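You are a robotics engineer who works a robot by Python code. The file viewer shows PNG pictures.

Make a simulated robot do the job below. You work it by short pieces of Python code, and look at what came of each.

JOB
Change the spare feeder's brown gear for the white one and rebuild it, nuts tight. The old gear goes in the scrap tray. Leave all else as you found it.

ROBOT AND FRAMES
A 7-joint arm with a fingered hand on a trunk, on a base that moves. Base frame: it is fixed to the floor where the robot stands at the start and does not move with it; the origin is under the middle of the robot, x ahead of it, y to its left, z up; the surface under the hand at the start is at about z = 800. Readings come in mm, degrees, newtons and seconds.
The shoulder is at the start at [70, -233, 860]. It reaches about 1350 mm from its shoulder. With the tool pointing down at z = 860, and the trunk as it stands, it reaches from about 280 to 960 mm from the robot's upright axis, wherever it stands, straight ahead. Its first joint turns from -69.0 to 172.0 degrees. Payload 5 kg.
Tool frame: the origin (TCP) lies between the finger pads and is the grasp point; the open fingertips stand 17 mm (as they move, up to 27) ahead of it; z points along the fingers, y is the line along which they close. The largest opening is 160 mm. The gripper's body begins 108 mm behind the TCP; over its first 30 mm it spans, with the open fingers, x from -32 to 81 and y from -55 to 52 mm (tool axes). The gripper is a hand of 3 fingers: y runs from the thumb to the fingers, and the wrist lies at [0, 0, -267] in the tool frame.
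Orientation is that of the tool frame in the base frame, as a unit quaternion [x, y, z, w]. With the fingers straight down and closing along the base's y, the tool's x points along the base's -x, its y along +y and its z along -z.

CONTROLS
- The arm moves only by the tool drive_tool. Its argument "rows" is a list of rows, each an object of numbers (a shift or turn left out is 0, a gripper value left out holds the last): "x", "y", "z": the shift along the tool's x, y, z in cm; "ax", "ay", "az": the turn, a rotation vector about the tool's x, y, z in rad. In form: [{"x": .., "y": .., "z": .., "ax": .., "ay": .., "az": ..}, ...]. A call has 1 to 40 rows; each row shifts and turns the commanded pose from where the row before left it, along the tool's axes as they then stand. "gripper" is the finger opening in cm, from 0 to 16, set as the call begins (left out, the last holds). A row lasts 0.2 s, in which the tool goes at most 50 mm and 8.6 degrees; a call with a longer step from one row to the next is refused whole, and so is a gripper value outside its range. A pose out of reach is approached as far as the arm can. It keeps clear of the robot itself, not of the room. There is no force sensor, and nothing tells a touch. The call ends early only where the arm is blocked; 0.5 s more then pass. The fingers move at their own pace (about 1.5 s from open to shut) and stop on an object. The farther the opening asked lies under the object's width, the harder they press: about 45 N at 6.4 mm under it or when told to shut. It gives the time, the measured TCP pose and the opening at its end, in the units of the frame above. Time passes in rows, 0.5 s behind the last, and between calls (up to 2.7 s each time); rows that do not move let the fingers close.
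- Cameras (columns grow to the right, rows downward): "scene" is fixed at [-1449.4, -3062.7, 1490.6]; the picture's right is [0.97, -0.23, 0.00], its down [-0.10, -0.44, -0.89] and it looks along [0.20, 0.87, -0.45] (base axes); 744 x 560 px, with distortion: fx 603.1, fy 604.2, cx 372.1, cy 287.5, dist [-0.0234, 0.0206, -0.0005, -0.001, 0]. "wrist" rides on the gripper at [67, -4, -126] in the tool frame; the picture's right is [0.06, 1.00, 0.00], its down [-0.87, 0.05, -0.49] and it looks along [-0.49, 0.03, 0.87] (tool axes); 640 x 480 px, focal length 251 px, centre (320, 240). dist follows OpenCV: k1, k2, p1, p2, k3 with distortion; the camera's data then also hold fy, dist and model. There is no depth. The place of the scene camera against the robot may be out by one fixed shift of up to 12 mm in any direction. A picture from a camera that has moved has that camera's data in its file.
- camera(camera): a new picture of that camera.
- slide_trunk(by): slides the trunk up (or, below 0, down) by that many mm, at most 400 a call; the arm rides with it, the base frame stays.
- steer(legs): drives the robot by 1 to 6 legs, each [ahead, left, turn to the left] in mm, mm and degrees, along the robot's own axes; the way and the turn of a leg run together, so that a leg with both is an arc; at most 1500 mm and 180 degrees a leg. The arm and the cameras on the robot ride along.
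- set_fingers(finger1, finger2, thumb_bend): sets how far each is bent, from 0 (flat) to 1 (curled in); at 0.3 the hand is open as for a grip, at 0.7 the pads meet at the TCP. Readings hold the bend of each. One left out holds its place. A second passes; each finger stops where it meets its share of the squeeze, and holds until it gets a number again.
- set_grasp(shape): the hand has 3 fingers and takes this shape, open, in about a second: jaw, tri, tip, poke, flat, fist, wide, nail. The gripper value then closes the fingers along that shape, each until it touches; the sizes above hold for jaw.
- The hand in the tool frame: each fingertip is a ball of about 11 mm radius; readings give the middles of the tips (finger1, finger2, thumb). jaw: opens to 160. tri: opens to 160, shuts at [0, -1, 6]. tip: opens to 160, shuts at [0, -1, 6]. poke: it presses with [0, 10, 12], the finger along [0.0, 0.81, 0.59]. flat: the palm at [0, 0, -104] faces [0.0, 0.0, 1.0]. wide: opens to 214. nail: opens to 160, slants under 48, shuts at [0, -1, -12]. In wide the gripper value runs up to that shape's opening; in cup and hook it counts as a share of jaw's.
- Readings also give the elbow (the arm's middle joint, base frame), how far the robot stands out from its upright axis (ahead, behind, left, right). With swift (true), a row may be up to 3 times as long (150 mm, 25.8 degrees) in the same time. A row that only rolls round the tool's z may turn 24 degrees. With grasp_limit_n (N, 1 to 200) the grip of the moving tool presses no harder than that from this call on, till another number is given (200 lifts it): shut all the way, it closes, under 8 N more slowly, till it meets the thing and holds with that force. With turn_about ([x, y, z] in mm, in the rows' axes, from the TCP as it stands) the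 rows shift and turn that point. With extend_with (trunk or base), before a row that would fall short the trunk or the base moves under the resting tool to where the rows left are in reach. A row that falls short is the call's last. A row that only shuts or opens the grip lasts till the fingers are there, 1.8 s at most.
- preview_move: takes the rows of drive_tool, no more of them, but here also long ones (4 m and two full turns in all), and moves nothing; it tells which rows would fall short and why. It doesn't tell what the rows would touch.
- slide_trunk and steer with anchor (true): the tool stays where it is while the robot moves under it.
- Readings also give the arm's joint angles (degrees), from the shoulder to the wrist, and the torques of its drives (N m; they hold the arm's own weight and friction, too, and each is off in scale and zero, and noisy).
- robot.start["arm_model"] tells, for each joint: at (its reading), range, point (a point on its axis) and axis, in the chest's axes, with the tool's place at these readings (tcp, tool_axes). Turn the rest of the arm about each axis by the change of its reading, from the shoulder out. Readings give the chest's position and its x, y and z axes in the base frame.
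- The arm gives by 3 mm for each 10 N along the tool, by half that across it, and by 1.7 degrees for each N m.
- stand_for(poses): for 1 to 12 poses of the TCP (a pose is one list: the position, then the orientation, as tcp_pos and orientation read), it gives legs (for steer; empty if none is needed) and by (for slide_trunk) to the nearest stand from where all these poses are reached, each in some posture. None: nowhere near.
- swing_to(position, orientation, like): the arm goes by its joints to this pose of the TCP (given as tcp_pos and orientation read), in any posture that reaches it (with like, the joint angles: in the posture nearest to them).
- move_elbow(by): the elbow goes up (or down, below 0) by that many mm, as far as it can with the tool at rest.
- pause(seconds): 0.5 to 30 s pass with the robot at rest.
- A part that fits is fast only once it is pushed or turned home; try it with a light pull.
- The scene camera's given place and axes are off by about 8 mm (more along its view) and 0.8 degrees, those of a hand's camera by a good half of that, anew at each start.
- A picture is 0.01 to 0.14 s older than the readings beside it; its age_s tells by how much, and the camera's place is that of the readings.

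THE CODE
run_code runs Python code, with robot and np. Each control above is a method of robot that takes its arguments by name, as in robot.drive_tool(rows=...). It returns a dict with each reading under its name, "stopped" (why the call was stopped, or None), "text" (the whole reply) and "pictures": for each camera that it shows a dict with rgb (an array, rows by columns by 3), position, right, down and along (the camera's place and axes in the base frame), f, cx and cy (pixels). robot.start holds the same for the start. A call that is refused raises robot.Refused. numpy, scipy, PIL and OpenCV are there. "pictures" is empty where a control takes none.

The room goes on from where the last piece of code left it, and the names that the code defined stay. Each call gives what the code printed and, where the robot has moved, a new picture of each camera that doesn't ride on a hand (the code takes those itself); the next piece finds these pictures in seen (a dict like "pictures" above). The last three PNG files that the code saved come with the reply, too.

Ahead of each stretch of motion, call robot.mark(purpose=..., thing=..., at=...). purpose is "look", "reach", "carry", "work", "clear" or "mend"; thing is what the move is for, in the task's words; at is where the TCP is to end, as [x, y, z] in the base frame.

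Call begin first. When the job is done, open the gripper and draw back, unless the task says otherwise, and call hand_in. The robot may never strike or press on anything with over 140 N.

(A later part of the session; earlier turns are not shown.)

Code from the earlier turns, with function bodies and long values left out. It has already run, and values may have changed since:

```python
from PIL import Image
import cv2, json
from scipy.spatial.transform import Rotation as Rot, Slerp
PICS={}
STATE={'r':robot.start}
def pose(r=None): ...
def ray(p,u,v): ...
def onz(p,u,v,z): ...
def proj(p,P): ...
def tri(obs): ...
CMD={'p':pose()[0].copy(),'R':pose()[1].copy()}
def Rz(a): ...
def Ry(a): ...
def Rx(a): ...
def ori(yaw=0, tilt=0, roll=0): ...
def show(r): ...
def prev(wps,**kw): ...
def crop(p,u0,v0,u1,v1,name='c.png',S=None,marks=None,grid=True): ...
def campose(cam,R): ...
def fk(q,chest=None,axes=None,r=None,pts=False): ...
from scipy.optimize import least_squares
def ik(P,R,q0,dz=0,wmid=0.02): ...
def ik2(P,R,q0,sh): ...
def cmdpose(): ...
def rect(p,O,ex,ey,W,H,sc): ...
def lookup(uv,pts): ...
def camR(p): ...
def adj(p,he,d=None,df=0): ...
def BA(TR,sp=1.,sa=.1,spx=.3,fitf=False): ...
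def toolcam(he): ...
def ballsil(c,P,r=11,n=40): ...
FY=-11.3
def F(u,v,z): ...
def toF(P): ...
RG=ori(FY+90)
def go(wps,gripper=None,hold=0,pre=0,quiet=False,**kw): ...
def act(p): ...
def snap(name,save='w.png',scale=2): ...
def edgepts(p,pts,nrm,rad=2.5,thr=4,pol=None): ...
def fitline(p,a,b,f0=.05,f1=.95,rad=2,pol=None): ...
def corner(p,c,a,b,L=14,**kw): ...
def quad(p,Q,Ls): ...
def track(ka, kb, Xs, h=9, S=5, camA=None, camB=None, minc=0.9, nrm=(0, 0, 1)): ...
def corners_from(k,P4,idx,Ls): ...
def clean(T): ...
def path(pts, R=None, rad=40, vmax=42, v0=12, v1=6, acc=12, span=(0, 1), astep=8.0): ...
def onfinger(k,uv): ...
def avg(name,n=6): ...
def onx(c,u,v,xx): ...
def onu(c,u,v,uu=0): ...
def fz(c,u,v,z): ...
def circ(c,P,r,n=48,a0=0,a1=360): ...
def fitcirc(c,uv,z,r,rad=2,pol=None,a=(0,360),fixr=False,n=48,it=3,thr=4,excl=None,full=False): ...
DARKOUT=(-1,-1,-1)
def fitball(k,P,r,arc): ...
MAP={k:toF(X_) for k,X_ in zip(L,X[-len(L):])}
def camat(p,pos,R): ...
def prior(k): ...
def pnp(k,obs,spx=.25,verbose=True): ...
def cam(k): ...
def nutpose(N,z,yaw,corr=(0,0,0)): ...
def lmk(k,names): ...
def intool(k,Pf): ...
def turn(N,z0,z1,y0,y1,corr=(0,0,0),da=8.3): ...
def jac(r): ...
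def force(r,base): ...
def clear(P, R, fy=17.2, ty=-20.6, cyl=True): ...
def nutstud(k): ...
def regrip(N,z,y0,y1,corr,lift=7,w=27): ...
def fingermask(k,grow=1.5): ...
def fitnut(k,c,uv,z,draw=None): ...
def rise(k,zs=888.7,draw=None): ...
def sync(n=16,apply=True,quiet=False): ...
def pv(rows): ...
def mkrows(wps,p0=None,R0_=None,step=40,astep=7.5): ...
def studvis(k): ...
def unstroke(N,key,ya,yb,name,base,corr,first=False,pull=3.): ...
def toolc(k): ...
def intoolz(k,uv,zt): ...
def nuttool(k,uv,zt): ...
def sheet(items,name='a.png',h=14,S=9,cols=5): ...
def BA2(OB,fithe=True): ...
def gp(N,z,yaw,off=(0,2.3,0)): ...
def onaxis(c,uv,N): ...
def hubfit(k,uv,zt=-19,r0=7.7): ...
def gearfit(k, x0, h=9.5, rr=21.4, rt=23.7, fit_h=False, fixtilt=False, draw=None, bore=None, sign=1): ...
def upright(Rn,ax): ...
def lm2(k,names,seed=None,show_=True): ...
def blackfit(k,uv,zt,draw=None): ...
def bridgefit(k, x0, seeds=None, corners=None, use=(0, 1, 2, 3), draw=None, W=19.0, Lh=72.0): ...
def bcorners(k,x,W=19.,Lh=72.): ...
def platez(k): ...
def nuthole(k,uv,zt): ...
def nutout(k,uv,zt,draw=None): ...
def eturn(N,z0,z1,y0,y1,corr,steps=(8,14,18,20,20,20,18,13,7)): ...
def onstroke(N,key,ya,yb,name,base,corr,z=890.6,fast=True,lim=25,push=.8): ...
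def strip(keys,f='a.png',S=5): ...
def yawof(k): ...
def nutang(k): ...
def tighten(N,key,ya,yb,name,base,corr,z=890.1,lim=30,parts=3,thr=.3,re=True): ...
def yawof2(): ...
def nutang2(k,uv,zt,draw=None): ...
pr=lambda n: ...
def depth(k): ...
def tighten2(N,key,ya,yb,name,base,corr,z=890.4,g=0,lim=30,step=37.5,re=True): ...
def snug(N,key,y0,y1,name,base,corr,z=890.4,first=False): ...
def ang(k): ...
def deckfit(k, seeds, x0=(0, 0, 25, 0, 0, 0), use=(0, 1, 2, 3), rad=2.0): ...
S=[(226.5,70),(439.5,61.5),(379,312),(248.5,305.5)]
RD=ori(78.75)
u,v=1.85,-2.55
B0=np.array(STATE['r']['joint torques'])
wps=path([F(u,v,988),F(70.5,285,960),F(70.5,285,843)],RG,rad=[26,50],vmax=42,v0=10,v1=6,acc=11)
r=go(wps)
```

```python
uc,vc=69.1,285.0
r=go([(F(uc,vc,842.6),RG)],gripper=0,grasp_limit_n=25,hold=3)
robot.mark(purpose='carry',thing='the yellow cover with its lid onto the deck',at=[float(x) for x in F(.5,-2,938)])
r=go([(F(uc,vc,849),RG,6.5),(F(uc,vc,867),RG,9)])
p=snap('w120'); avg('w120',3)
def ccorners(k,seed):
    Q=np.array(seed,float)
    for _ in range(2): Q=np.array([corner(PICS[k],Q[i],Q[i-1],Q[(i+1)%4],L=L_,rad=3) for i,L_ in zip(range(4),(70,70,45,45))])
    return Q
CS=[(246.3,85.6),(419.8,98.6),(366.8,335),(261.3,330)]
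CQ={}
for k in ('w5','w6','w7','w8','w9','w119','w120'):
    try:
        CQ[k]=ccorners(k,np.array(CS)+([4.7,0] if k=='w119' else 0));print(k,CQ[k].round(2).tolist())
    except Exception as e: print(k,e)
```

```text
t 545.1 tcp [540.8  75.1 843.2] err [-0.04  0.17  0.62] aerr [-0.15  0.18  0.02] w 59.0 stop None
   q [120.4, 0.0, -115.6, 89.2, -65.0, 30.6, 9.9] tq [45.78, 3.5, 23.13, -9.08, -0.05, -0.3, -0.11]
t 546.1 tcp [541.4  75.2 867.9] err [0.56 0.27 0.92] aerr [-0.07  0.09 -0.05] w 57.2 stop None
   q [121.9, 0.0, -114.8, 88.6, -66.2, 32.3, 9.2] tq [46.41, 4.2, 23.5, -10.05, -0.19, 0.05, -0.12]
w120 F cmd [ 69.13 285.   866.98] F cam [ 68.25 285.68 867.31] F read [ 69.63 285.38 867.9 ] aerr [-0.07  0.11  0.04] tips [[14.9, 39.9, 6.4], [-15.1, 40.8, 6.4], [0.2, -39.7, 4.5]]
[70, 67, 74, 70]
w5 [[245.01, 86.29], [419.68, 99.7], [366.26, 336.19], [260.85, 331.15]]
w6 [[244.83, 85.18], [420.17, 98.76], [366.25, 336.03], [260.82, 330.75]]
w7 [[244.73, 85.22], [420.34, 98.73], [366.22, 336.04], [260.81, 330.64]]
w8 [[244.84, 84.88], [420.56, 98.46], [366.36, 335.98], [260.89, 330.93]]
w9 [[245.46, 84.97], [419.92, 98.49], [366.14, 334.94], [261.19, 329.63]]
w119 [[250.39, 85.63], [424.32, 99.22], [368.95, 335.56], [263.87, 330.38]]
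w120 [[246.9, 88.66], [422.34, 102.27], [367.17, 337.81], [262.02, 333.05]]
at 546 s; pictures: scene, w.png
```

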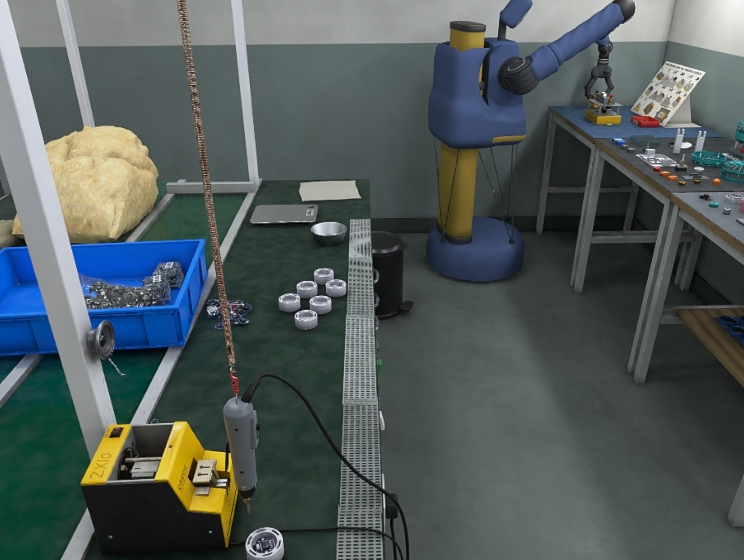

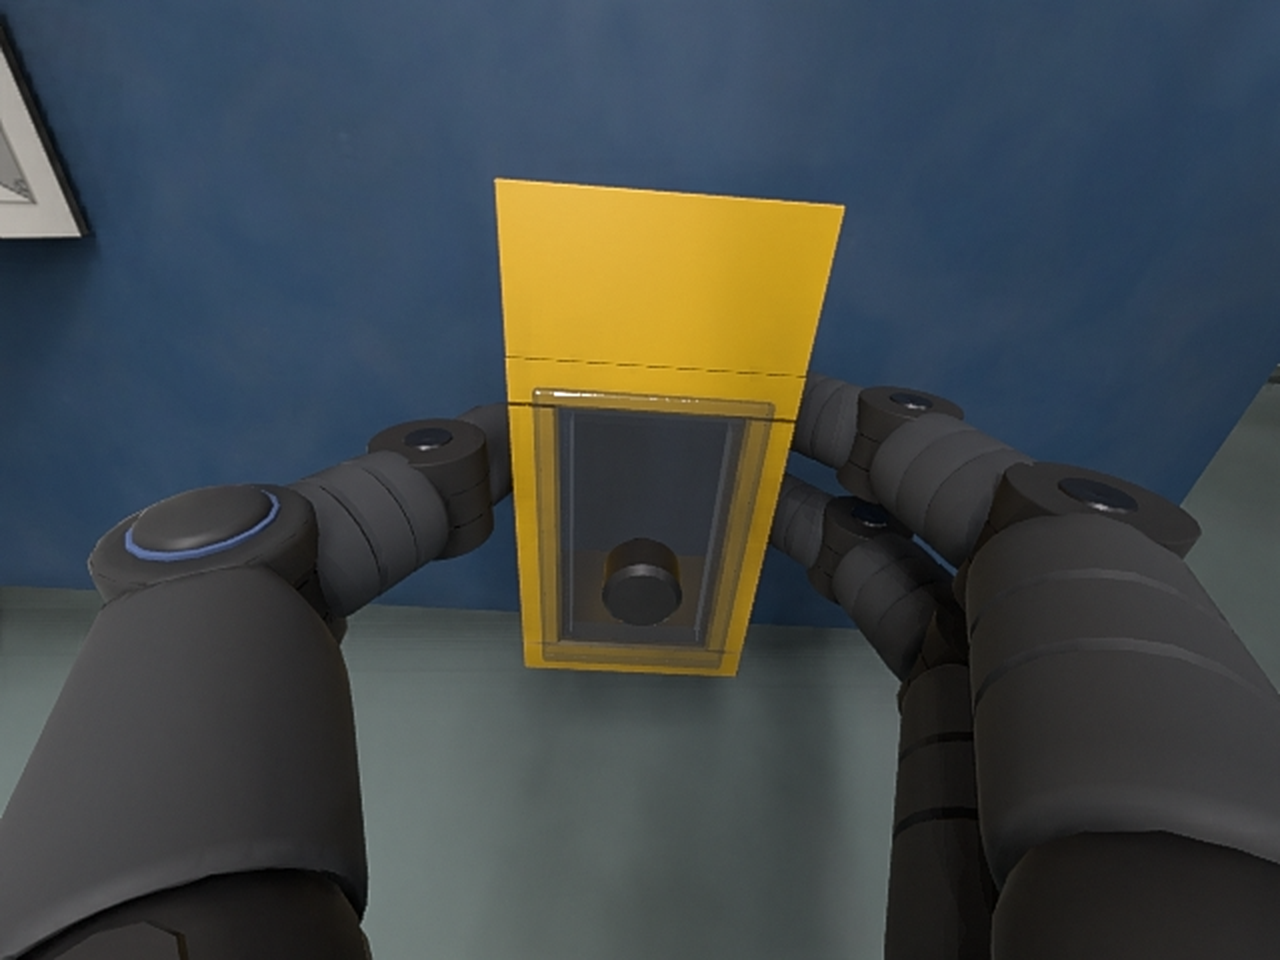

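```python
fl=np.array([1,-1,-1.])
def rectfit(k,Q,Lh,Wh,x0,sig=10):
    c=toolc(k);M=np.array([[Lh,-Wh,0],[Lh,Wh,0],[-Lh,Wh,0],[-Lh,-Wh,0.]])
    model=lambda x:(x[:3]+M@Rot.from_euler('xyz',x[3:6],degrees=True).as_matrix().T)*fl
    s_=least_squares(lambda y:np.r_[((proj(c,model(y))-Q)/.15).ravel(),y[3:5]/sig],np.array(x0,float));return s_.x,np.abs(s_.fun[:-2]*.15).max()
for k in ('w5','w9','w119'):
    W=np.array([intoolz(k,q,-14) for q in CQ[k]]);print(k,W[:,:2].round(2).tolist(),'L',((W[0,0]+W[1,0]-W[2,0]-W[3,0])/2).round(2),'W',(W[1,1]-W[0,1]).round(2),(W[2,1]-W[3,1]).round(2))
for k in CQ:
    x,e=rectfit(k,CQ[k],62.75,31.6,(0,0,-14,0,0,0));print(k,x.round(2),e.round(2))
def qc(k,seed,Ls,rad=3):
    Q=np.array(seed,float)
    for _ in range(2): Q=np.array([corner(PICS[k],Q[i],Q[i-1],Q[(i+1)%4],L=L_,rad=rad) for i,L_ in zip(range(4),Ls)])
    return Q
DQ=qc('w118',[(206.5,20),(468.5,42.5),(390,320.5),(240,313)],(60,60,18,18));HQ=qc('w118',[(262,98),(414,110),(366,330),(269.5,326)],(45,45,25,25),rad=2)
print(DQ,HQ)
xD,e=rectfit('w118',DQ,88,59,(0,0,24,0,0,0));print('deck',xD.round(2),e.round(2))
xH,e=rectfit('w118',HQ,60.25,28.25,(0,0,-11,0,0,0));print('hopper',xH.round(2),e.round(2))
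crop('w118',190,10,480,345,'a.png',marks=np.vstack([DQ,HQ]))
```

```text
w5 [[63.08, -31.66], [62.89, 31.57], [-63.44, 31.6], [-63.44, -32.45]] L 126.43 W 63.24 64.05
w9 [[63.5, -31.47], [63.28, 31.56], [-62.34, 31.36], [-62.1, -32.18]] L 125.61 W 63.03 63.54
w119 [[63.41, -29.73], [63.15, 33.22], [-62.77, 33.15], [-62.64, -30.59]] L 125.99 W 62.94 63.74
w5 [  0.25  -0.22 -14.45   0.14  -0.35   0.18] 0.3
w6 [  0.56  -0.25 -14.59   0.    -0.28   0.2 ] 0.24
w7 [  0.56  -0.26 -14.65  -0.08  -0.19   0.2 ] 0.27
w8 [  0.65  -0.17 -14.74   0.16  -0.25   0.2 ] 0.22
w9 [  0.65  -0.18 -13.93  -0.02  -0.19   0.21] 0.22
w119 [  0.55   1.53 -14.02   0.09  -0.41   0.23] 0.23
w120 [ -0.49   0.58 -15.24   0.37  -0.19   0.25] 0.15
[[205.61  19.27]
 [469.15  42.45]
 [389.78 320.89]
 [239.85 313.36]] [[261.2   97.82]
 [414.38 109.26]
 [364.9  330.94]
 [269.1  326.15]]
deck [-0.34  1.78 23.58  0.26 -0.41  0.31] 0.19
hopper [ -0.41   1.85 -13.31   0.07   0.65   0.3 ] 1.51
at 546 s; pictures: a.png
```

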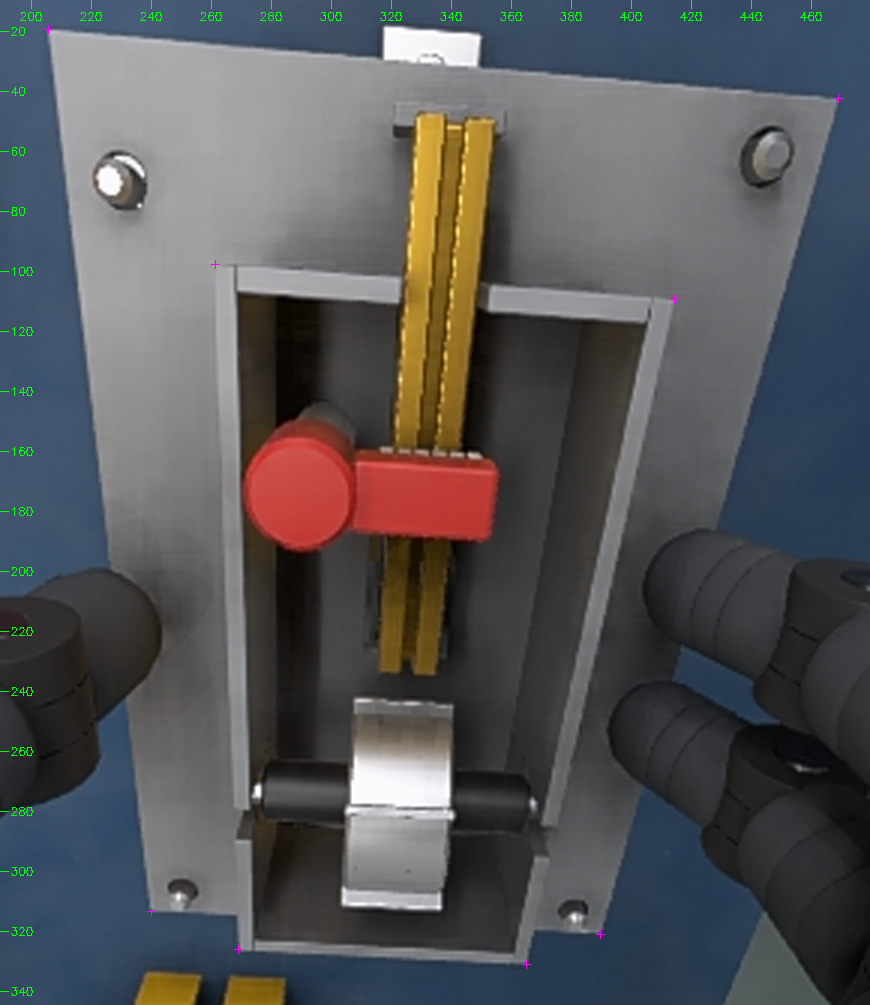

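```python
def pinpix(k,names,seeds=None):
    c=cam(k);out={}
    for n in names:
        P=F(*MAP[n]);uv=proj(c,P)[0] if seeds is None else seeds[n]
        out[n]=fitcirc(c,uv,P[2],1.8,rad=2,pol=DARKOUT)[0]
    return out
L=pinpix('w118',['pinFR'],dict(pinFR=(226.5,70.3)));print(L)
obs=[(MAP['pinFR'],L['pinFR']),(MAP['pinNR'],np.array([447.6,60.6])),(MAP['pinNL'],np.array([381.4,317.9])),(MAP['pinFL'],np.array([249.3,311.2]))]
pnp('w118',obs,spx=.4)
c=cam('w118');sheet([('w118',n,proj(c,F(*MAP[n]))[0]) for n in ('pinFR','pinNR','pinNL','pinFL')],'a.png',cols=4,S=11)
p=PICS['w118'];M=np.array([[88,-59,0],[88,59,0],[-88,59,0],[-88,-59,0.]])
RDk=p['tR']@Rot.from_euler('xyz',xD[3:6],degrees=True).as_matrix();OD=p['tp']+p['tR']@xD[:3]
print('deck centre F',toF(OD),'yaw',np.degrees(np.arctan2(-RDk[1,0],-RDk[0,0])),'normal',RDk[:,2]@Rz(FY))
DC=np.array([fz(c,*q,toF(OD)[2]) for q in DQ]);print(DC)
for k,sd in (('w5',[(216.5,28),(447.5,47)]),('w6',[(216.5,28),(447.5,47)])):
    Q=[corner(PICS[k],sd[0],sd[1],(232,190),L=50,rad=3),corner(PICS[k],sd[1],sd[0],(415,165),L=50,rad=3)]
    pnp(k,[(DC[0],Q[0]),(DC[1],Q[1])],spx=.15)
    x,e=rectfit(k,CQ[k],62.75,31.6,(0,0,-14,0,0,0));p=PICS[k];Rc=p['tR']@Rot.from_euler('xyz',x[3:6],degrees=True).as_matrix()
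    print(k,Q,'cover top centre',toF(p['tp']+p['tR']@x[:3]),'yaw',np.degrees(np.arctan2(-Rc[1,0],-Rc[0,0])),'normal',Rc[:,2]@Rz(FY))
```

```text
{'pinFR': array([226.01,  69.84])}
w118 pnp F [  2.05  -2.7  919.48] true-cmd [ 0.19 -0.16  0.51] ang [-0.15  0.17 -0.04] d [-0.13  1.02  0.91 -0.02  0.01 -0.07] res px 0.28
deck centre F [  0.21  -2.41 895.9 ] yaw 78.39955539076803 normal [ 0.  0. -1.]
[[ 58.62 -90.68 895.9 ]
 [-59.01 -90.02 895.9 ]
 [-58.34  86.3  895.9 ]
 [ 59.72  85.85 895.9 ]]
w5 pnp F [ -0.13  -2.24 938.04] true-cmd [ 0.17 -0.24  0.04] ang [ 0.06 -0.05 -0.1 ] d [-0.11  0.14  0.32 -0.01 -0.02 -0.15] res px 0.06
w5 [array([215.75,  27.94]), array([447.25,  47.26])] cover top centre [  0.08  -2.51 952.49] yaw 78.4235706642996 normal [ 0.    0.01 -1.  ]
w6 pnp F [ -0.27  -1.94 937.96] true-cmd [ 0.03  0.06 -0.04] ang [ 0.12 -0.11 -0.07] d [-0.29  0.18  0.57 -0.01 -0.01 -0.14] res px 0.05
w6 [array([215.45,  26.9 ]), array([447.53,  46.39])] cover top centre [ -0.06  -2.53 952.55] yaw 78.4293564061456 normal [ 0.    0.01 -1.  ]
at 546 s; pictures: a.png
```

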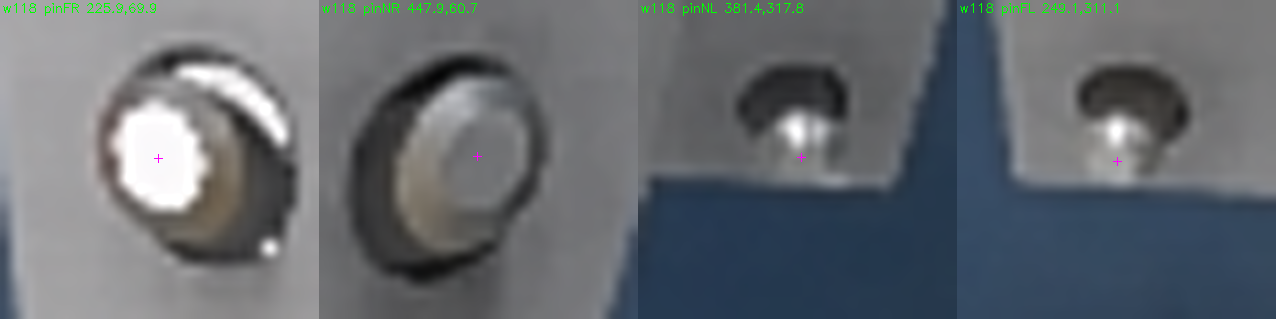

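```python
eul=lambda x:Rot.from_euler('xyz',x[3:6],degrees=True).as_matrix()
x5,_=rectfit('w5',CQ['w5'],62.75,31.6,(0,0,-14,0,0,0));RC0=ori(78.41)@eul(np.array([0,0,0,.07,-.3,0]))
xc,_=rectfit('w120',CQ['w120'],62.75,31.6,(0,0,-14,0,0,0))
RT=RC0@eul(xc).T
PT=F(0.1,-2.45,952.3)-RT@xc[:3];print(toF(PT),np.degrees(Rot.from_matrix(RT@RG.T).as_rotvec())@Rz(FY))
u,v,zt=toF(PT);u+=.5
wps=path([F(uc,vc,1012),F(u,v,1012),F(u,v,978)],RT,rad=[60,18],vmax=32,v0=10,v1=4,acc=7)
print([toF(w[0]).round(0).tolist() for w in wps])
r=go(wps,hold=1)
p=snap('w121'); avg('w121',4)
def covercheck(k):
    c=cam(k);pr=proj(c,np.array([F(*d) for d in DC]))
    Q=[corner(PICS[k],pr[0],pr[1],pr[3],L=40,rad=4),corner(PICS[k],pr[1],pr[0],pr[2],L=40,rad=4)]
    Q=[corner(PICS[k],Q[0],Q[1],pr[3],L=40,rad=2),corner(PICS[k],Q[1],Q[0],pr[2],L=40,rad=2)]
    pnp(k,[(DC[0],Q[0]),(DC[1],Q[1])],spx=.15)
    CQ[k]=ccorners(k,CQ['w120']);x,e=rectfit(k,CQ[k],62.75,31.6,(0,0,-14,0,0,0));p=PICS[k]
    Rc=p['tR']@eul(x)@eul(np.array([0,0,0,.07,-.3,0])).T;top=p['tp']+p['tR']@x[:3];bot=top+Rc@np.array([0,0,56.5])
    print(k,'in hand',x.round(2),'top',toF(top).round(2),'bottom',toF(bot).round(2),'yaw',np.degrees(np.arctan2(-Rc[1,0],-Rc[0,0])).round(2),'normal',(Rc[:,2]@Rz(FY)).round(4))
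    crop(k,200,15,470,345,'a.png',marks=np.vstack([Q,CQ[k]]))
    return toF(bot),np.degrees(np.arctan2(-Rc[1,0],-Rc[0,0]))
bot,yw=covercheck('w121')
```

```text
[  0.6   -2.91 937.06] [ 0.11  0.3  -0.03]
[[69.0, 285.0, 877.0], [69.0, 285.0, 893.0], [69.0, 285.0, 916.0], [69.0, 285.0, 946.0], [68.0, 282.0, 977.0], [64.0, 265.0, 1002.0], [58.0, 236.0, 1011.0], [50.0, 206.0, 1012.0], [43.0, 176.0, 1012.0], [36.0, 146.0, 1012.0], [29.0, 116.0, 1012.0], [22.0, 86.0, 1012.0], [15.0, 55.0, 1012.0], [8.0, 25.0, 1012.0], [2.0, 2.0, 1008.0], [1.0, -3.0, 993.0], [1.0, -3.0, 982.0], [1.0, -3.0, 978.0]]
t 550.2 tcp [ 417.1 -193.7  977.7] err [-0.55  0.41 -0.26] aerr [0.11 0.11 0.14] w 57.1 stop None
   q [138.4, 28.2, -117.2, 118.4, -67.9, 36.0, 7.8] tq [35.61, -7.34, 22.74, -11.35, -0.17, 0.16, -0.24]
w121 F cmd [  1.06  -2.96 977.96] F cam [  0.93  -1.9  977.13] F read [  0.43  -2.67 977.7 ] aerr [0.16 0.09 0.16] tips [[14.9, 39.9, 6.4], [-15.1, 40.8, 6.4], [0.2, -39.7, 4.5]]
[87, 88, 82, 79, 84]
w121 pnp F [  0.65  -2.37 977.43] true-cmd [-0.41  0.59 -0.53] ang [0.11 0.12 0.07] d [-0.05 -0.08  0.01 -0.   -0.01 -0.08] res px 0.04
w121 in hand [ -0.53   0.56 -15.21   0.36  -0.19   0.26] top [  0.2   -1.89 992.65] bottom [  0.08  -1.78 936.15] yaw 78.47 normal [-0.  0. -1.]
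at 550 s; pictures: scene, w.png, a.png
```

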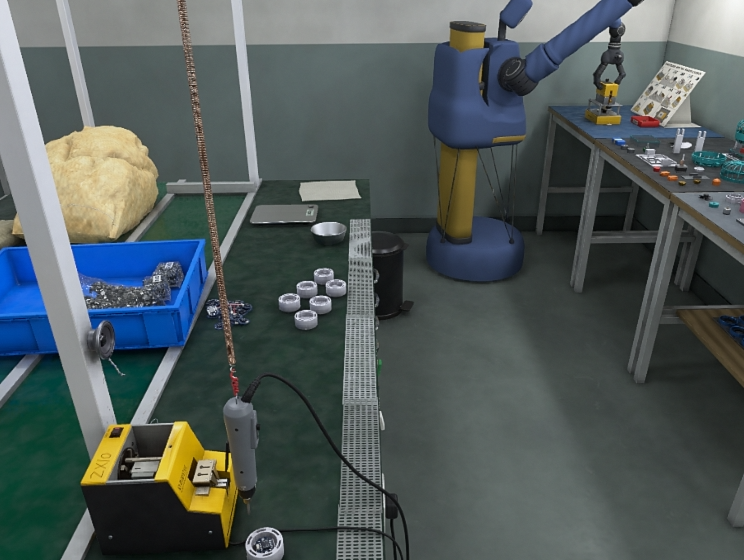

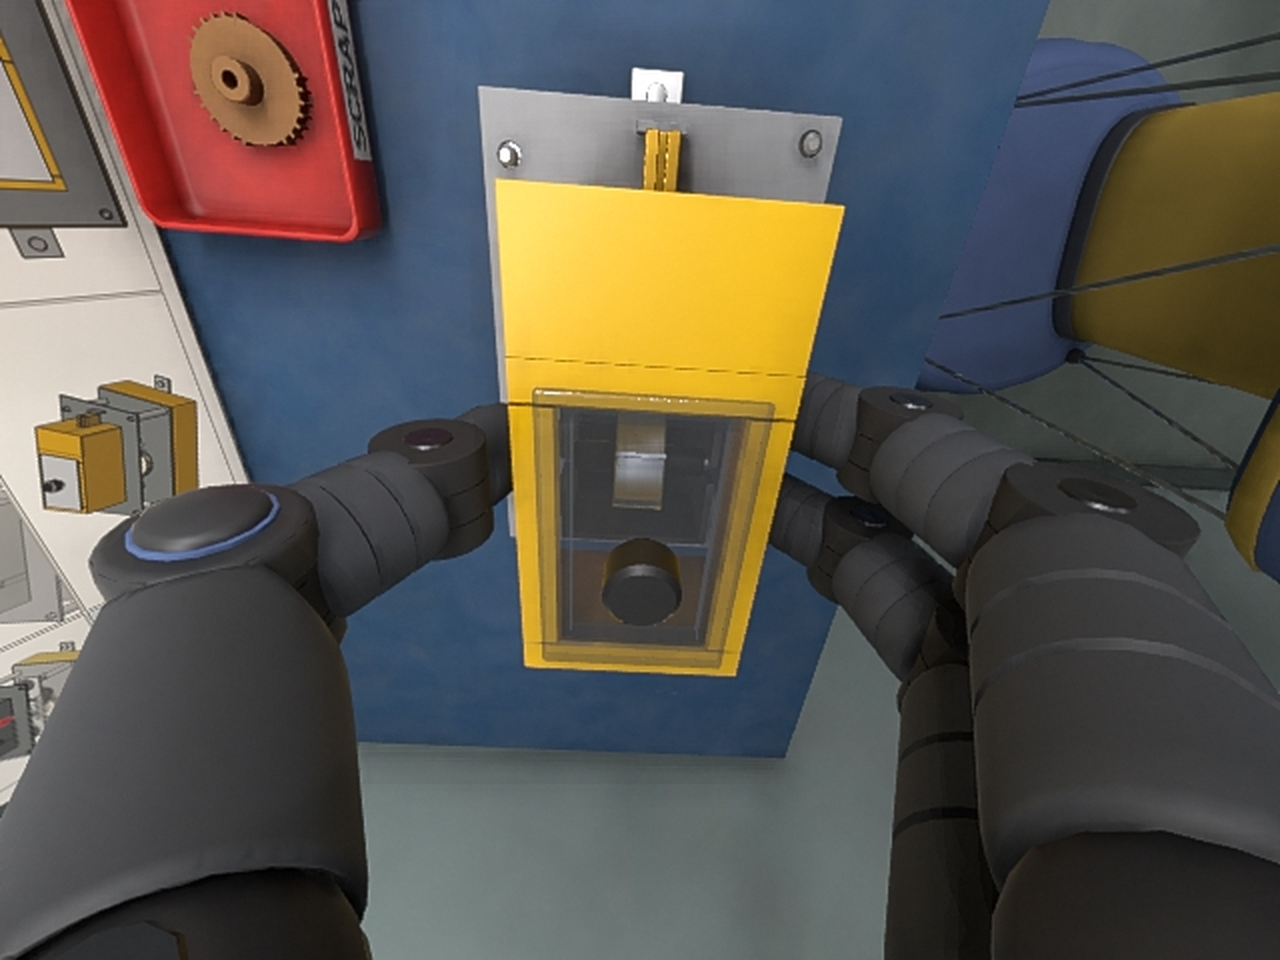

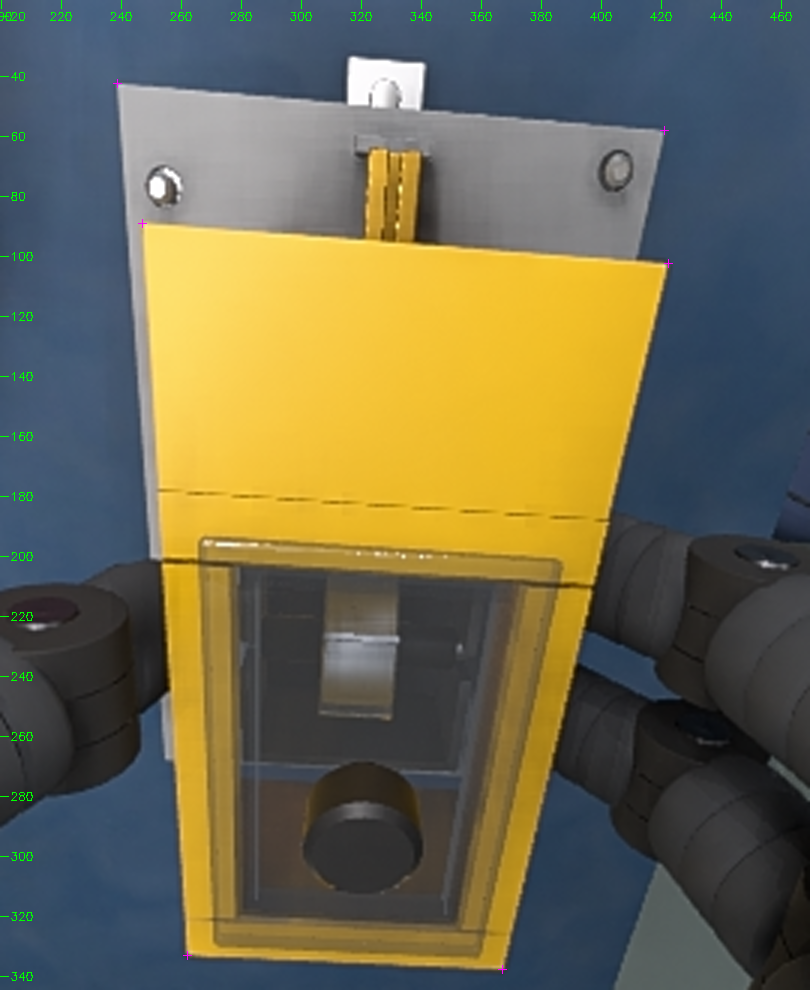

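```python
u,v,z=toF(CMD['p']);v-=.65;u+=.1
B0=np.array(STATE['r']['joint torques'])
r=go([(F(u,v,976),RT,2),(F(u,v,967),RT,1.8)])
print(force(r,B0))
p=snap('w122',save=None); avg('w122',3)
bot,yw=covercheck('w122')
```

```text
t 552.0 tcp [ 418.1 -195.4  966.5] err [ 0.44 -0.6  -0.46] aerr [0.28 0.09 0.14] w 57.1 stop None
   q [138.1, 28.4, -118.0, 119.0, -66.9, 35.1, 8.2] tq [36.44, -7.48, 21.8, -11.27, -0.26, -0.01, -0.12]
[ 0.67 -0.24 -0.52]
w122 F cmd [  1.2   -3.64 966.96] F cam [ -0.01  -4.76 967.18] F read [  1.74  -4.14 966.5 ] aerr [0.2  0.06 0.12] tips [[14.9, 39.9, 6.4], [-15.1, 40.8, 6.4], [0.2, -39.7, 4.5]]
[75, 82, 81, 84]
w122 pnp F [  0.84  -3.94 967.12] true-cmd [-0.36 -0.3   0.16] ang [0.22 0.11 0.  ] d [ 0.07  0.5   0.28  0.   -0.01 -0.12] res px 0.06
w122 in hand [ -0.43   0.56 -15.14   0.34  -0.58   0.27] top [  0.39  -3.6  982.27] bottom [  0.26  -3.   925.78] yaw 78.39 normal [-0.    0.01 -1.  ]
at 552 s; pictures: scene, a.png
```

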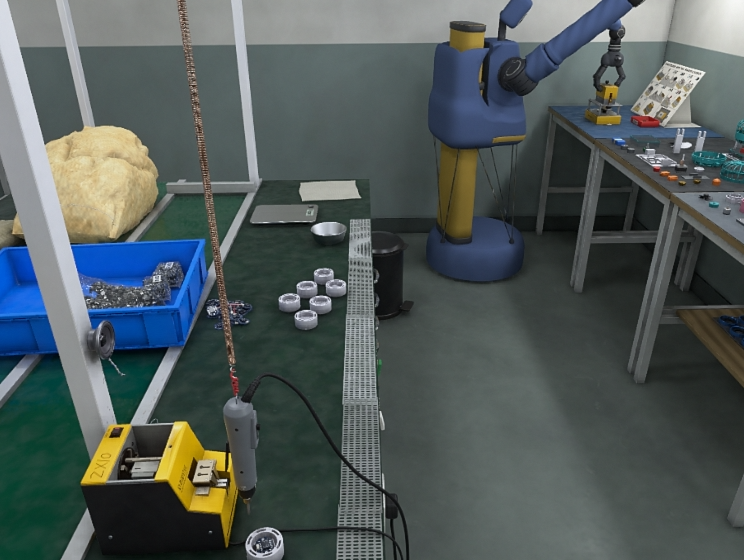

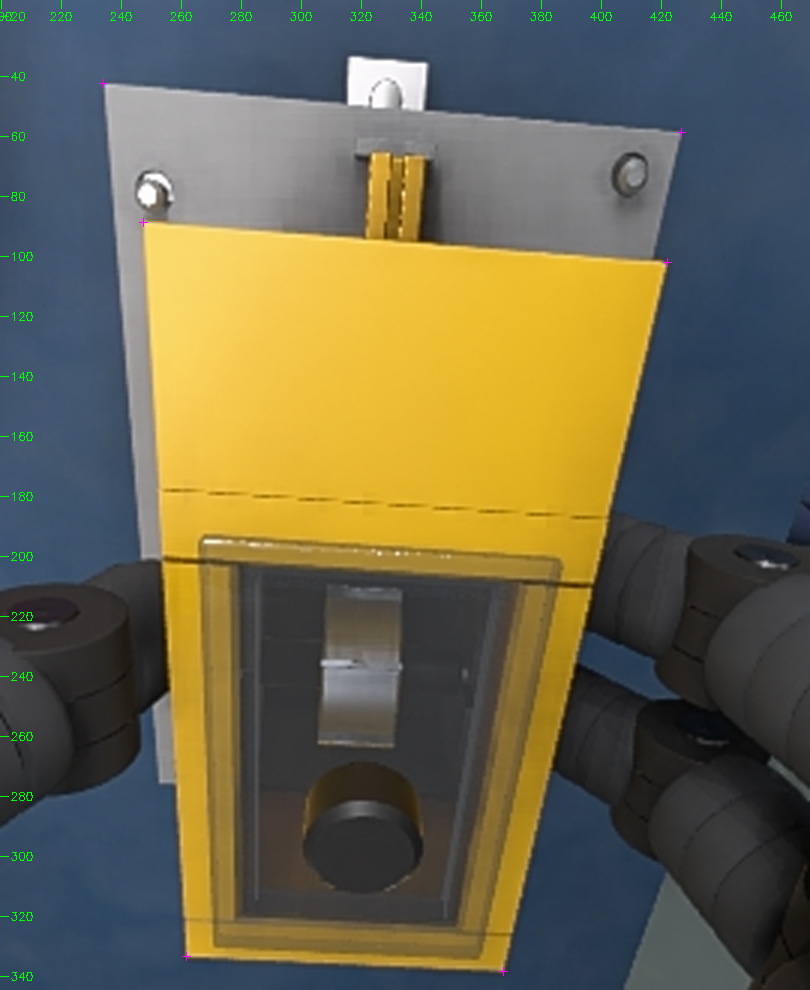

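```python
v+=.6
r=go([(F(u,v,963),RT,4),(F(u,v,942),RT,4.3),(F(u,v,936.4),RT,2)])
print(force(r,B0))
p=snap('w123',save=None); avg('w123',3)
bot,yw=covercheck('w123')
```

```text
t 554.4 tcp [ 416.4 -193.3  936.7] err [-1.33  0.84  0.34] aerr [0.11 0.11 0.14] w 57.1 stop None
   q [135.7, 28.3, -118.2, 120.1, -66.1, 32.0, 9.5] tq [35.21, -7.0, 22.63, -10.26, 0.11, -0.01, -0.14]
[ 0.38  0.87 -1.48]
w123 F cmd [  1.14  -2.98 936.36] F cam [ -0.73  -2.42 936.45] F read [ -0.33  -2.41 936.7 ] aerr [0.17 0.03 0.13] tips [[14.9, 39.9, 6.4], [-15.1, 40.8, 6.4], [0.2, -39.7, 4.5]]
[81, 82, 77, 86]
w123 pnp F [  0.49  -2.27 937.24] true-cmd [-0.64  0.71  0.88] ang [ 0.11  0.06 -0.  ] d [ 1.04 -0.05  0.66 -0.02 -0.03 -0.13] res px 0.06
w123 in hand [ -0.54   0.54 -15.2    0.38  -0.14   0.28] top [  0.05  -1.79 952.44] bottom [ -0.    -1.73 895.94] yaw 78.39 normal [-0.  0. -1.]
at 554 s; pictures: scene, a.png
```

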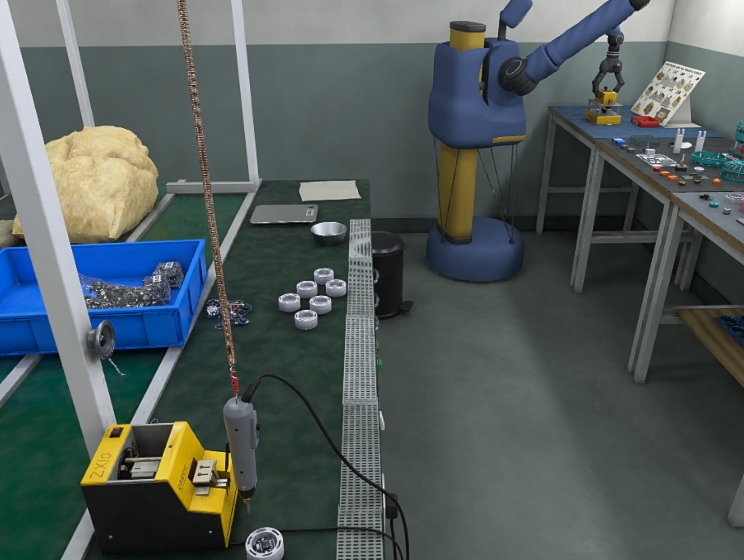

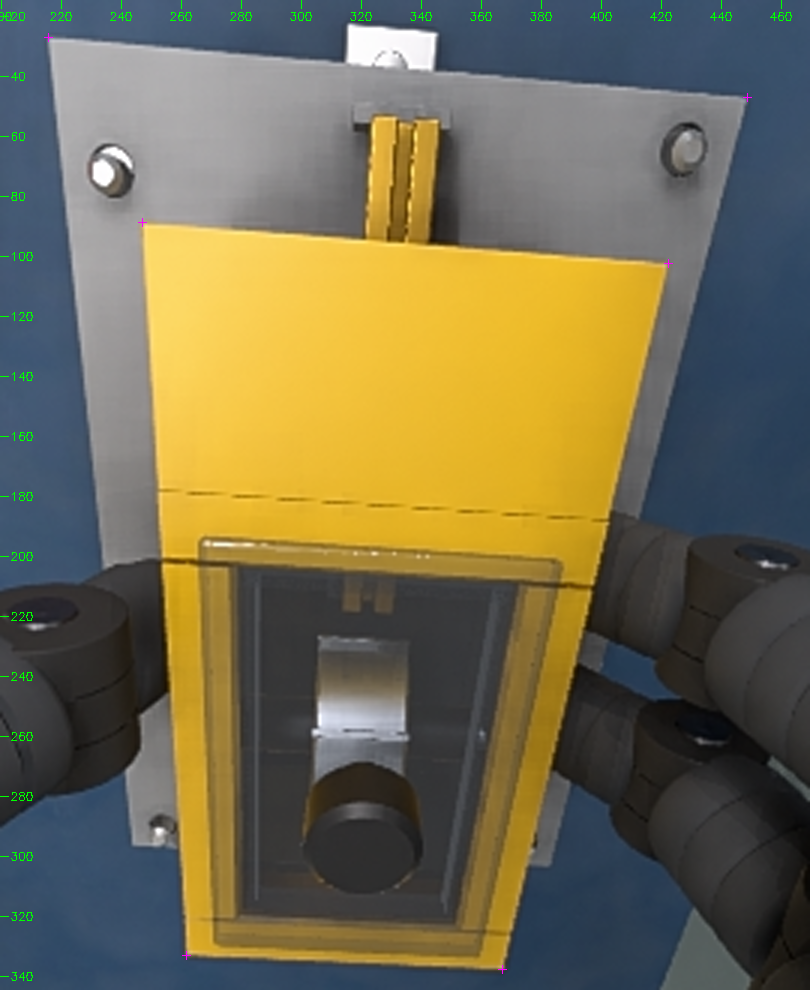

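```python
robot.mark(purpose='work',thing='the yellow cover: press it home',at=[float(x) for x in F(u,v-.3,934.6)])
r=go([(F(u,v-.3,934.6),RT)])
print(force(r,B0))
robot.mark(purpose='clear',thing='the rebuilt feeder',at=[float(x) for x in F(-30,-20,1075)])
r=go([(F(u,v-.3,936.8),RT)],gripper=100,hold=1)
p=snap('w124',save=None); avg('w124',3)
bot,yw=covercheck('w124')
```

```text
t 554.7 tcp [ 416.5 -193.4  936.6] err [-1.16  1.03  2.04] aerr [0.11 0.11 0.14] w 57.1 stop None
   q [135.6, 28.3, -118.2, 120.1, -66.0, 32.0, 9.5] tq [34.82, -6.51, 19.0, -8.34, -0.43, -0.2, -0.28]
[ 1.32 -0.86 -6.11]
t 555.6 tcp [ 418.5 -195.   937.2] err [ 0.82 -0.56  0.44] aerr [0.11 0.11 0.14] w 71.9 stop None
   q [135.7, 28.4, -118.2, 120.1, -66.1, 32.1, 9.3] tq [36.17, -6.92, 22.81, -9.65, -0.2, 0.13, -0.21]
w124 F cmd [  1.14  -3.28 936.76] F cam [  0.47  -3.39 937.64] F read [  2.06  -3.67 937.2 ] aerr [0.18 0.16 0.15] tips [[15.0, 47.1, 6.5], [-15.0, 46.6, 7.5], [-0.2, -48.5, 5.0]]
[80, 78, 82, 75]
w124 pnp F [  0.78  -3.33 937.75] true-cmd [-0.36 -0.05  0.99] ang [0.11 0.15 0.02] d [-0.44  0.28  0.34 -0.01 -0.01 -0.13] res px 0.05
w124 in hand [ -0.78   0.46 -14.56   0.44  -0.09   0.23] top [  0.44  -2.61 952.32] bottom [  0.36  -2.6  895.82] yaw 78.45 normal [-0.  0. -1.]
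at 556 s; pictures: scene, a.png
```

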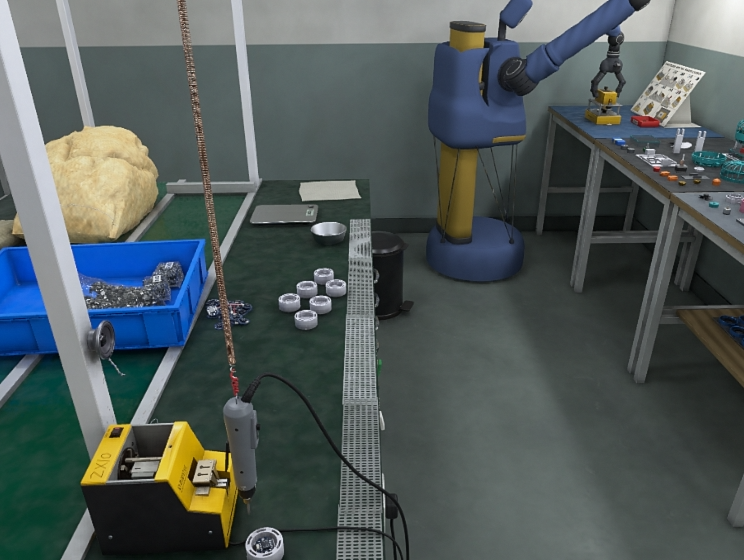

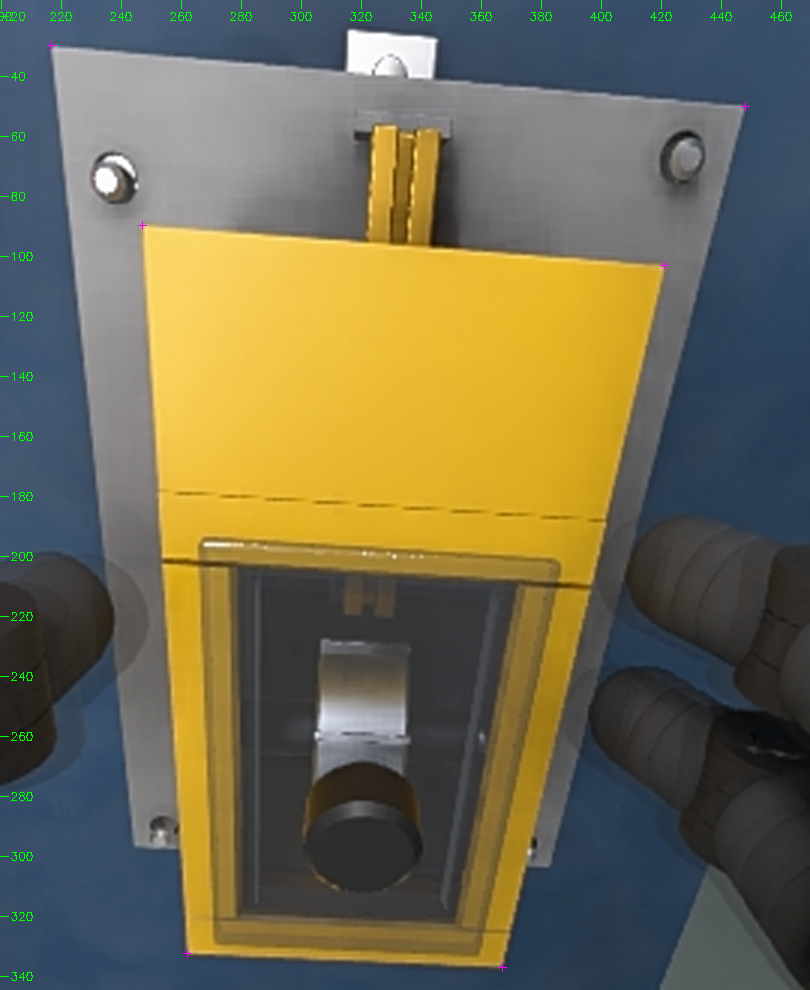

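```python
wps=path([F(u,v,1015),F(-30,-20,1075)],RG,rad=25,vmax=40,v0=10,v1=8,acc=11)
r=go(wps)
p=snap('w125'); avg('w125',2)
for k in ('w0','w1','w2','w3','w4'): print(k,toF(PICS[k]['tcp']) if 'tcp' in PICS[k] else None)
Image.fromarray(np.vstack([np.hstack([PICS['w1']['rgb'],PICS['w2']['rgb']]),np.hstack([PICS['w4']['rgb'],PICS['w125']['rgb']])])).save('a.png')
s=robot.camera(camera='scene')['pictures']['scene']['rgb'];s0=PICS['s0']['rgb']
Image.fromarray(np.vstack([cv2.resize(x[40:240,530:744],None,fx=3,fy=3,interpolation=cv2.INTER_CUBIC) for x in (s0,s)])).save('b.png')
```

```text
t 557.5 tcp [ 383.1 -206.  1074.6] err [-0.73 -1.23 -0.41] aerr [-0.07  0.09  0.02] w 98.0 stop None
   q [147.0, 29.3, -115.6, 117.4, -72.2, 45.4, 4.7] tq [29.96, -7.64, 18.91, -13.55, -0.06, 0.12, -0.26]
w125 F cmd [ -30.03  -20.04 1075.01] F cam [ -31.11  -20.23 1074.6 ] F read [ -30.5   -21.39 1074.6 ] aerr [0.1  0.11 0.19] tips [[14.9, 60.7, 6.7], [-14.3, 59.4, 7.2], [1.0, -62.0, 5.6]]
[83, 76, 77]
w0 None
w1 [ 237.25   28.85 1041.2 ]
w2 [  55.87 -115.8  1041.3 ]
w3 [ -40.36   -7.76 1072.  ]
w4 [  -0.41    0.02 1004.9 ]
at 558 s; pictures: scene, w.png, a.png, b.png
```

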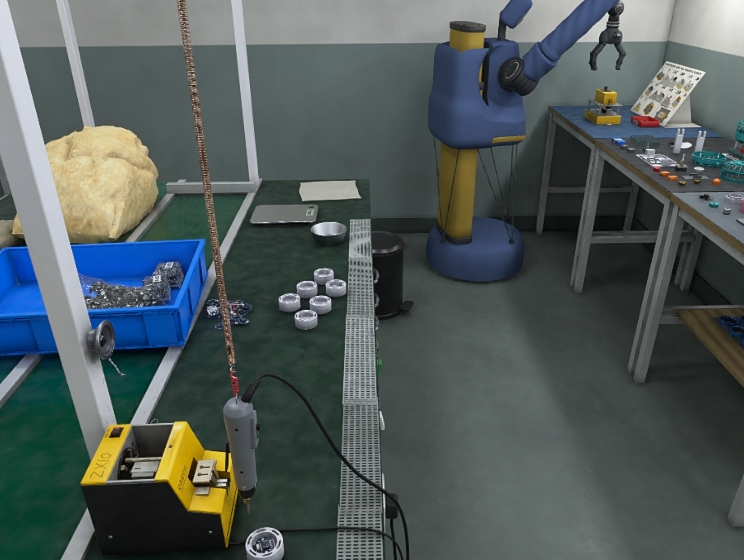

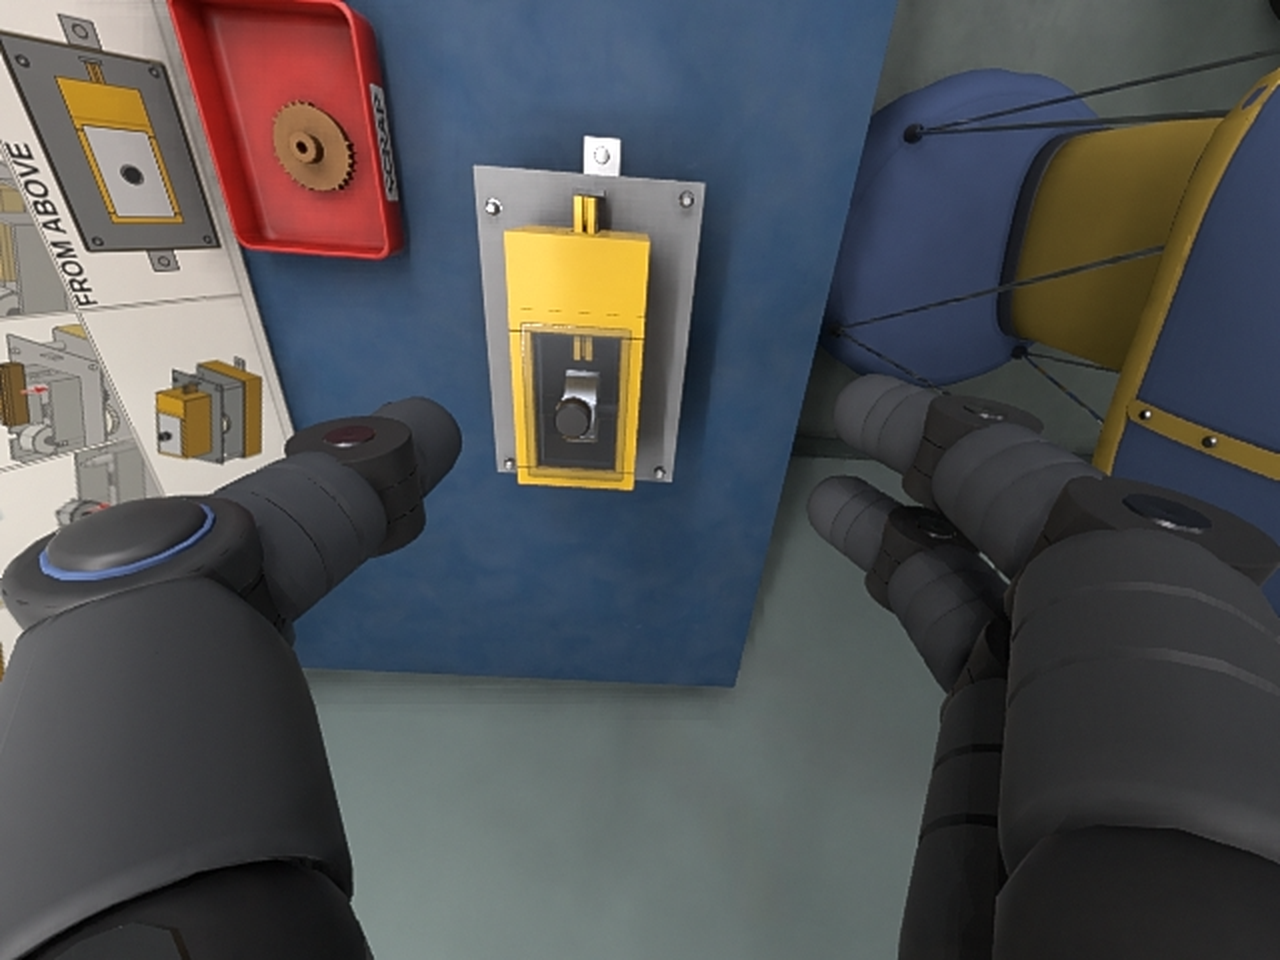

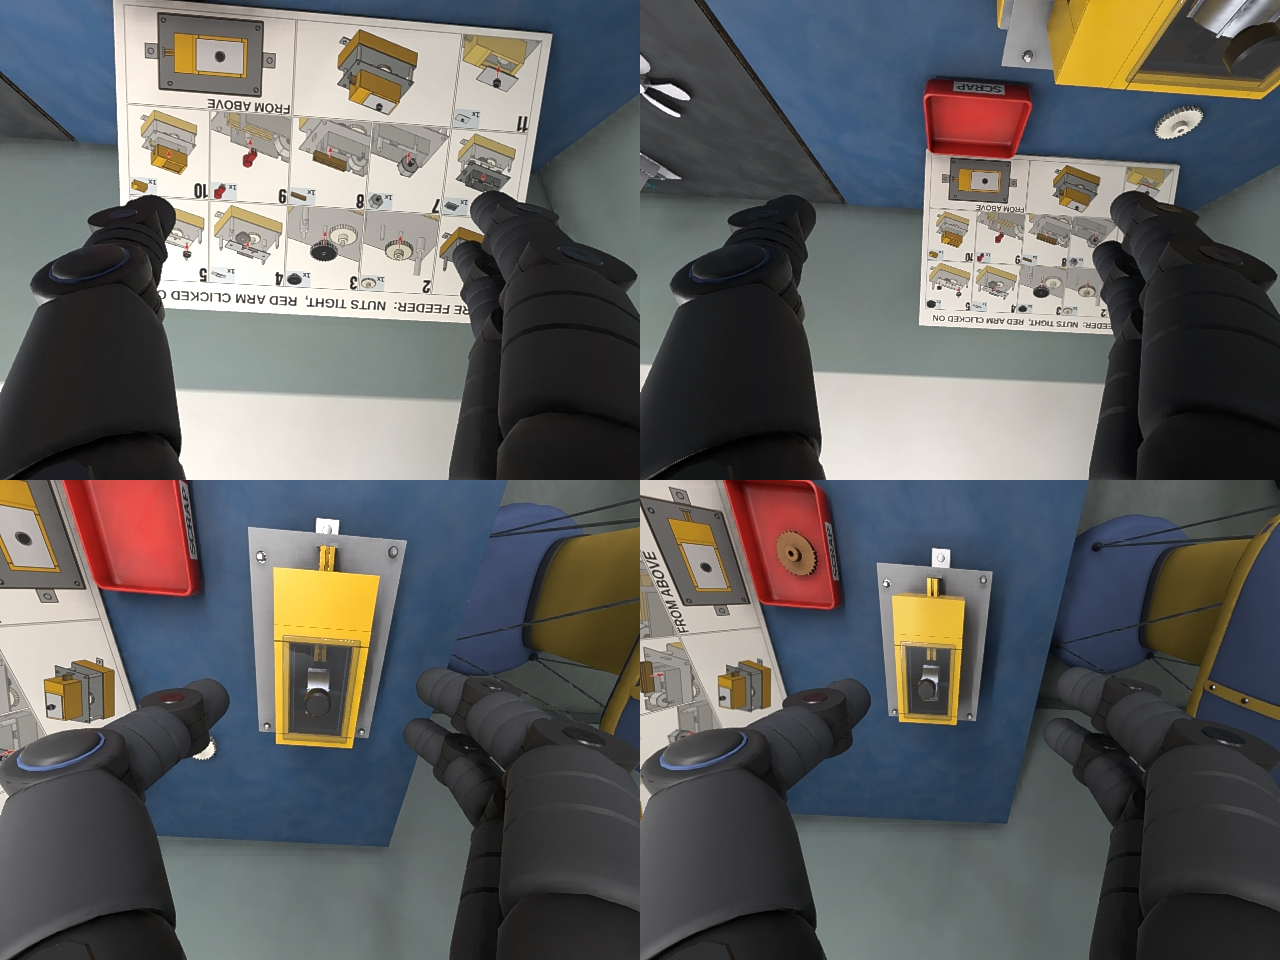

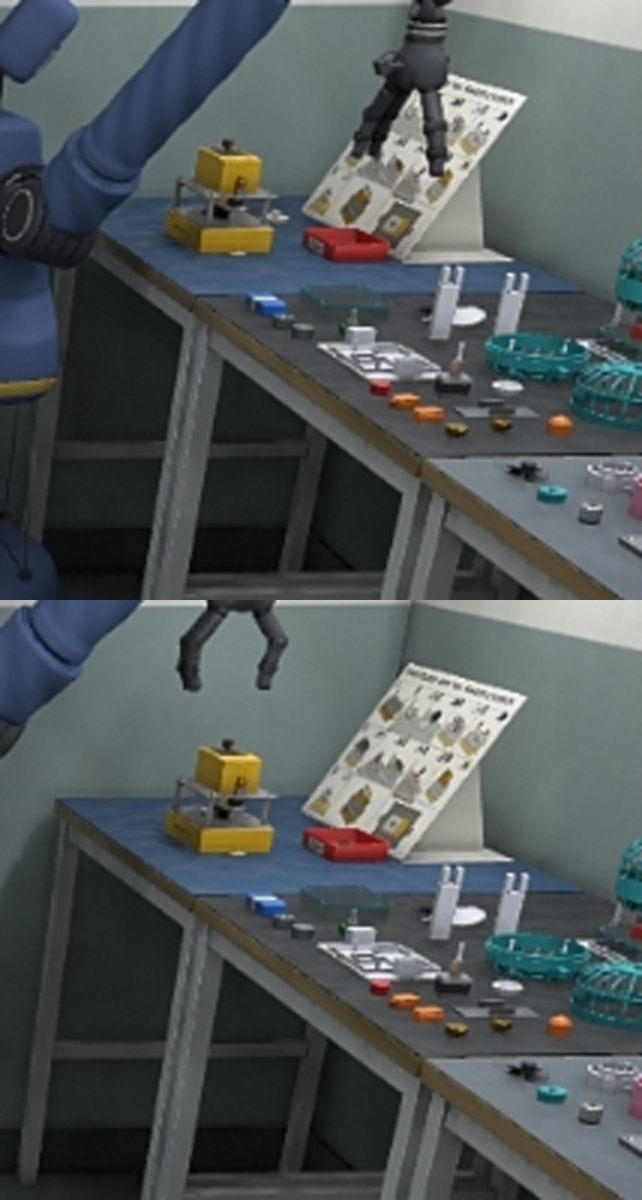

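Request:
hand_in()

```text
Handed in.
```

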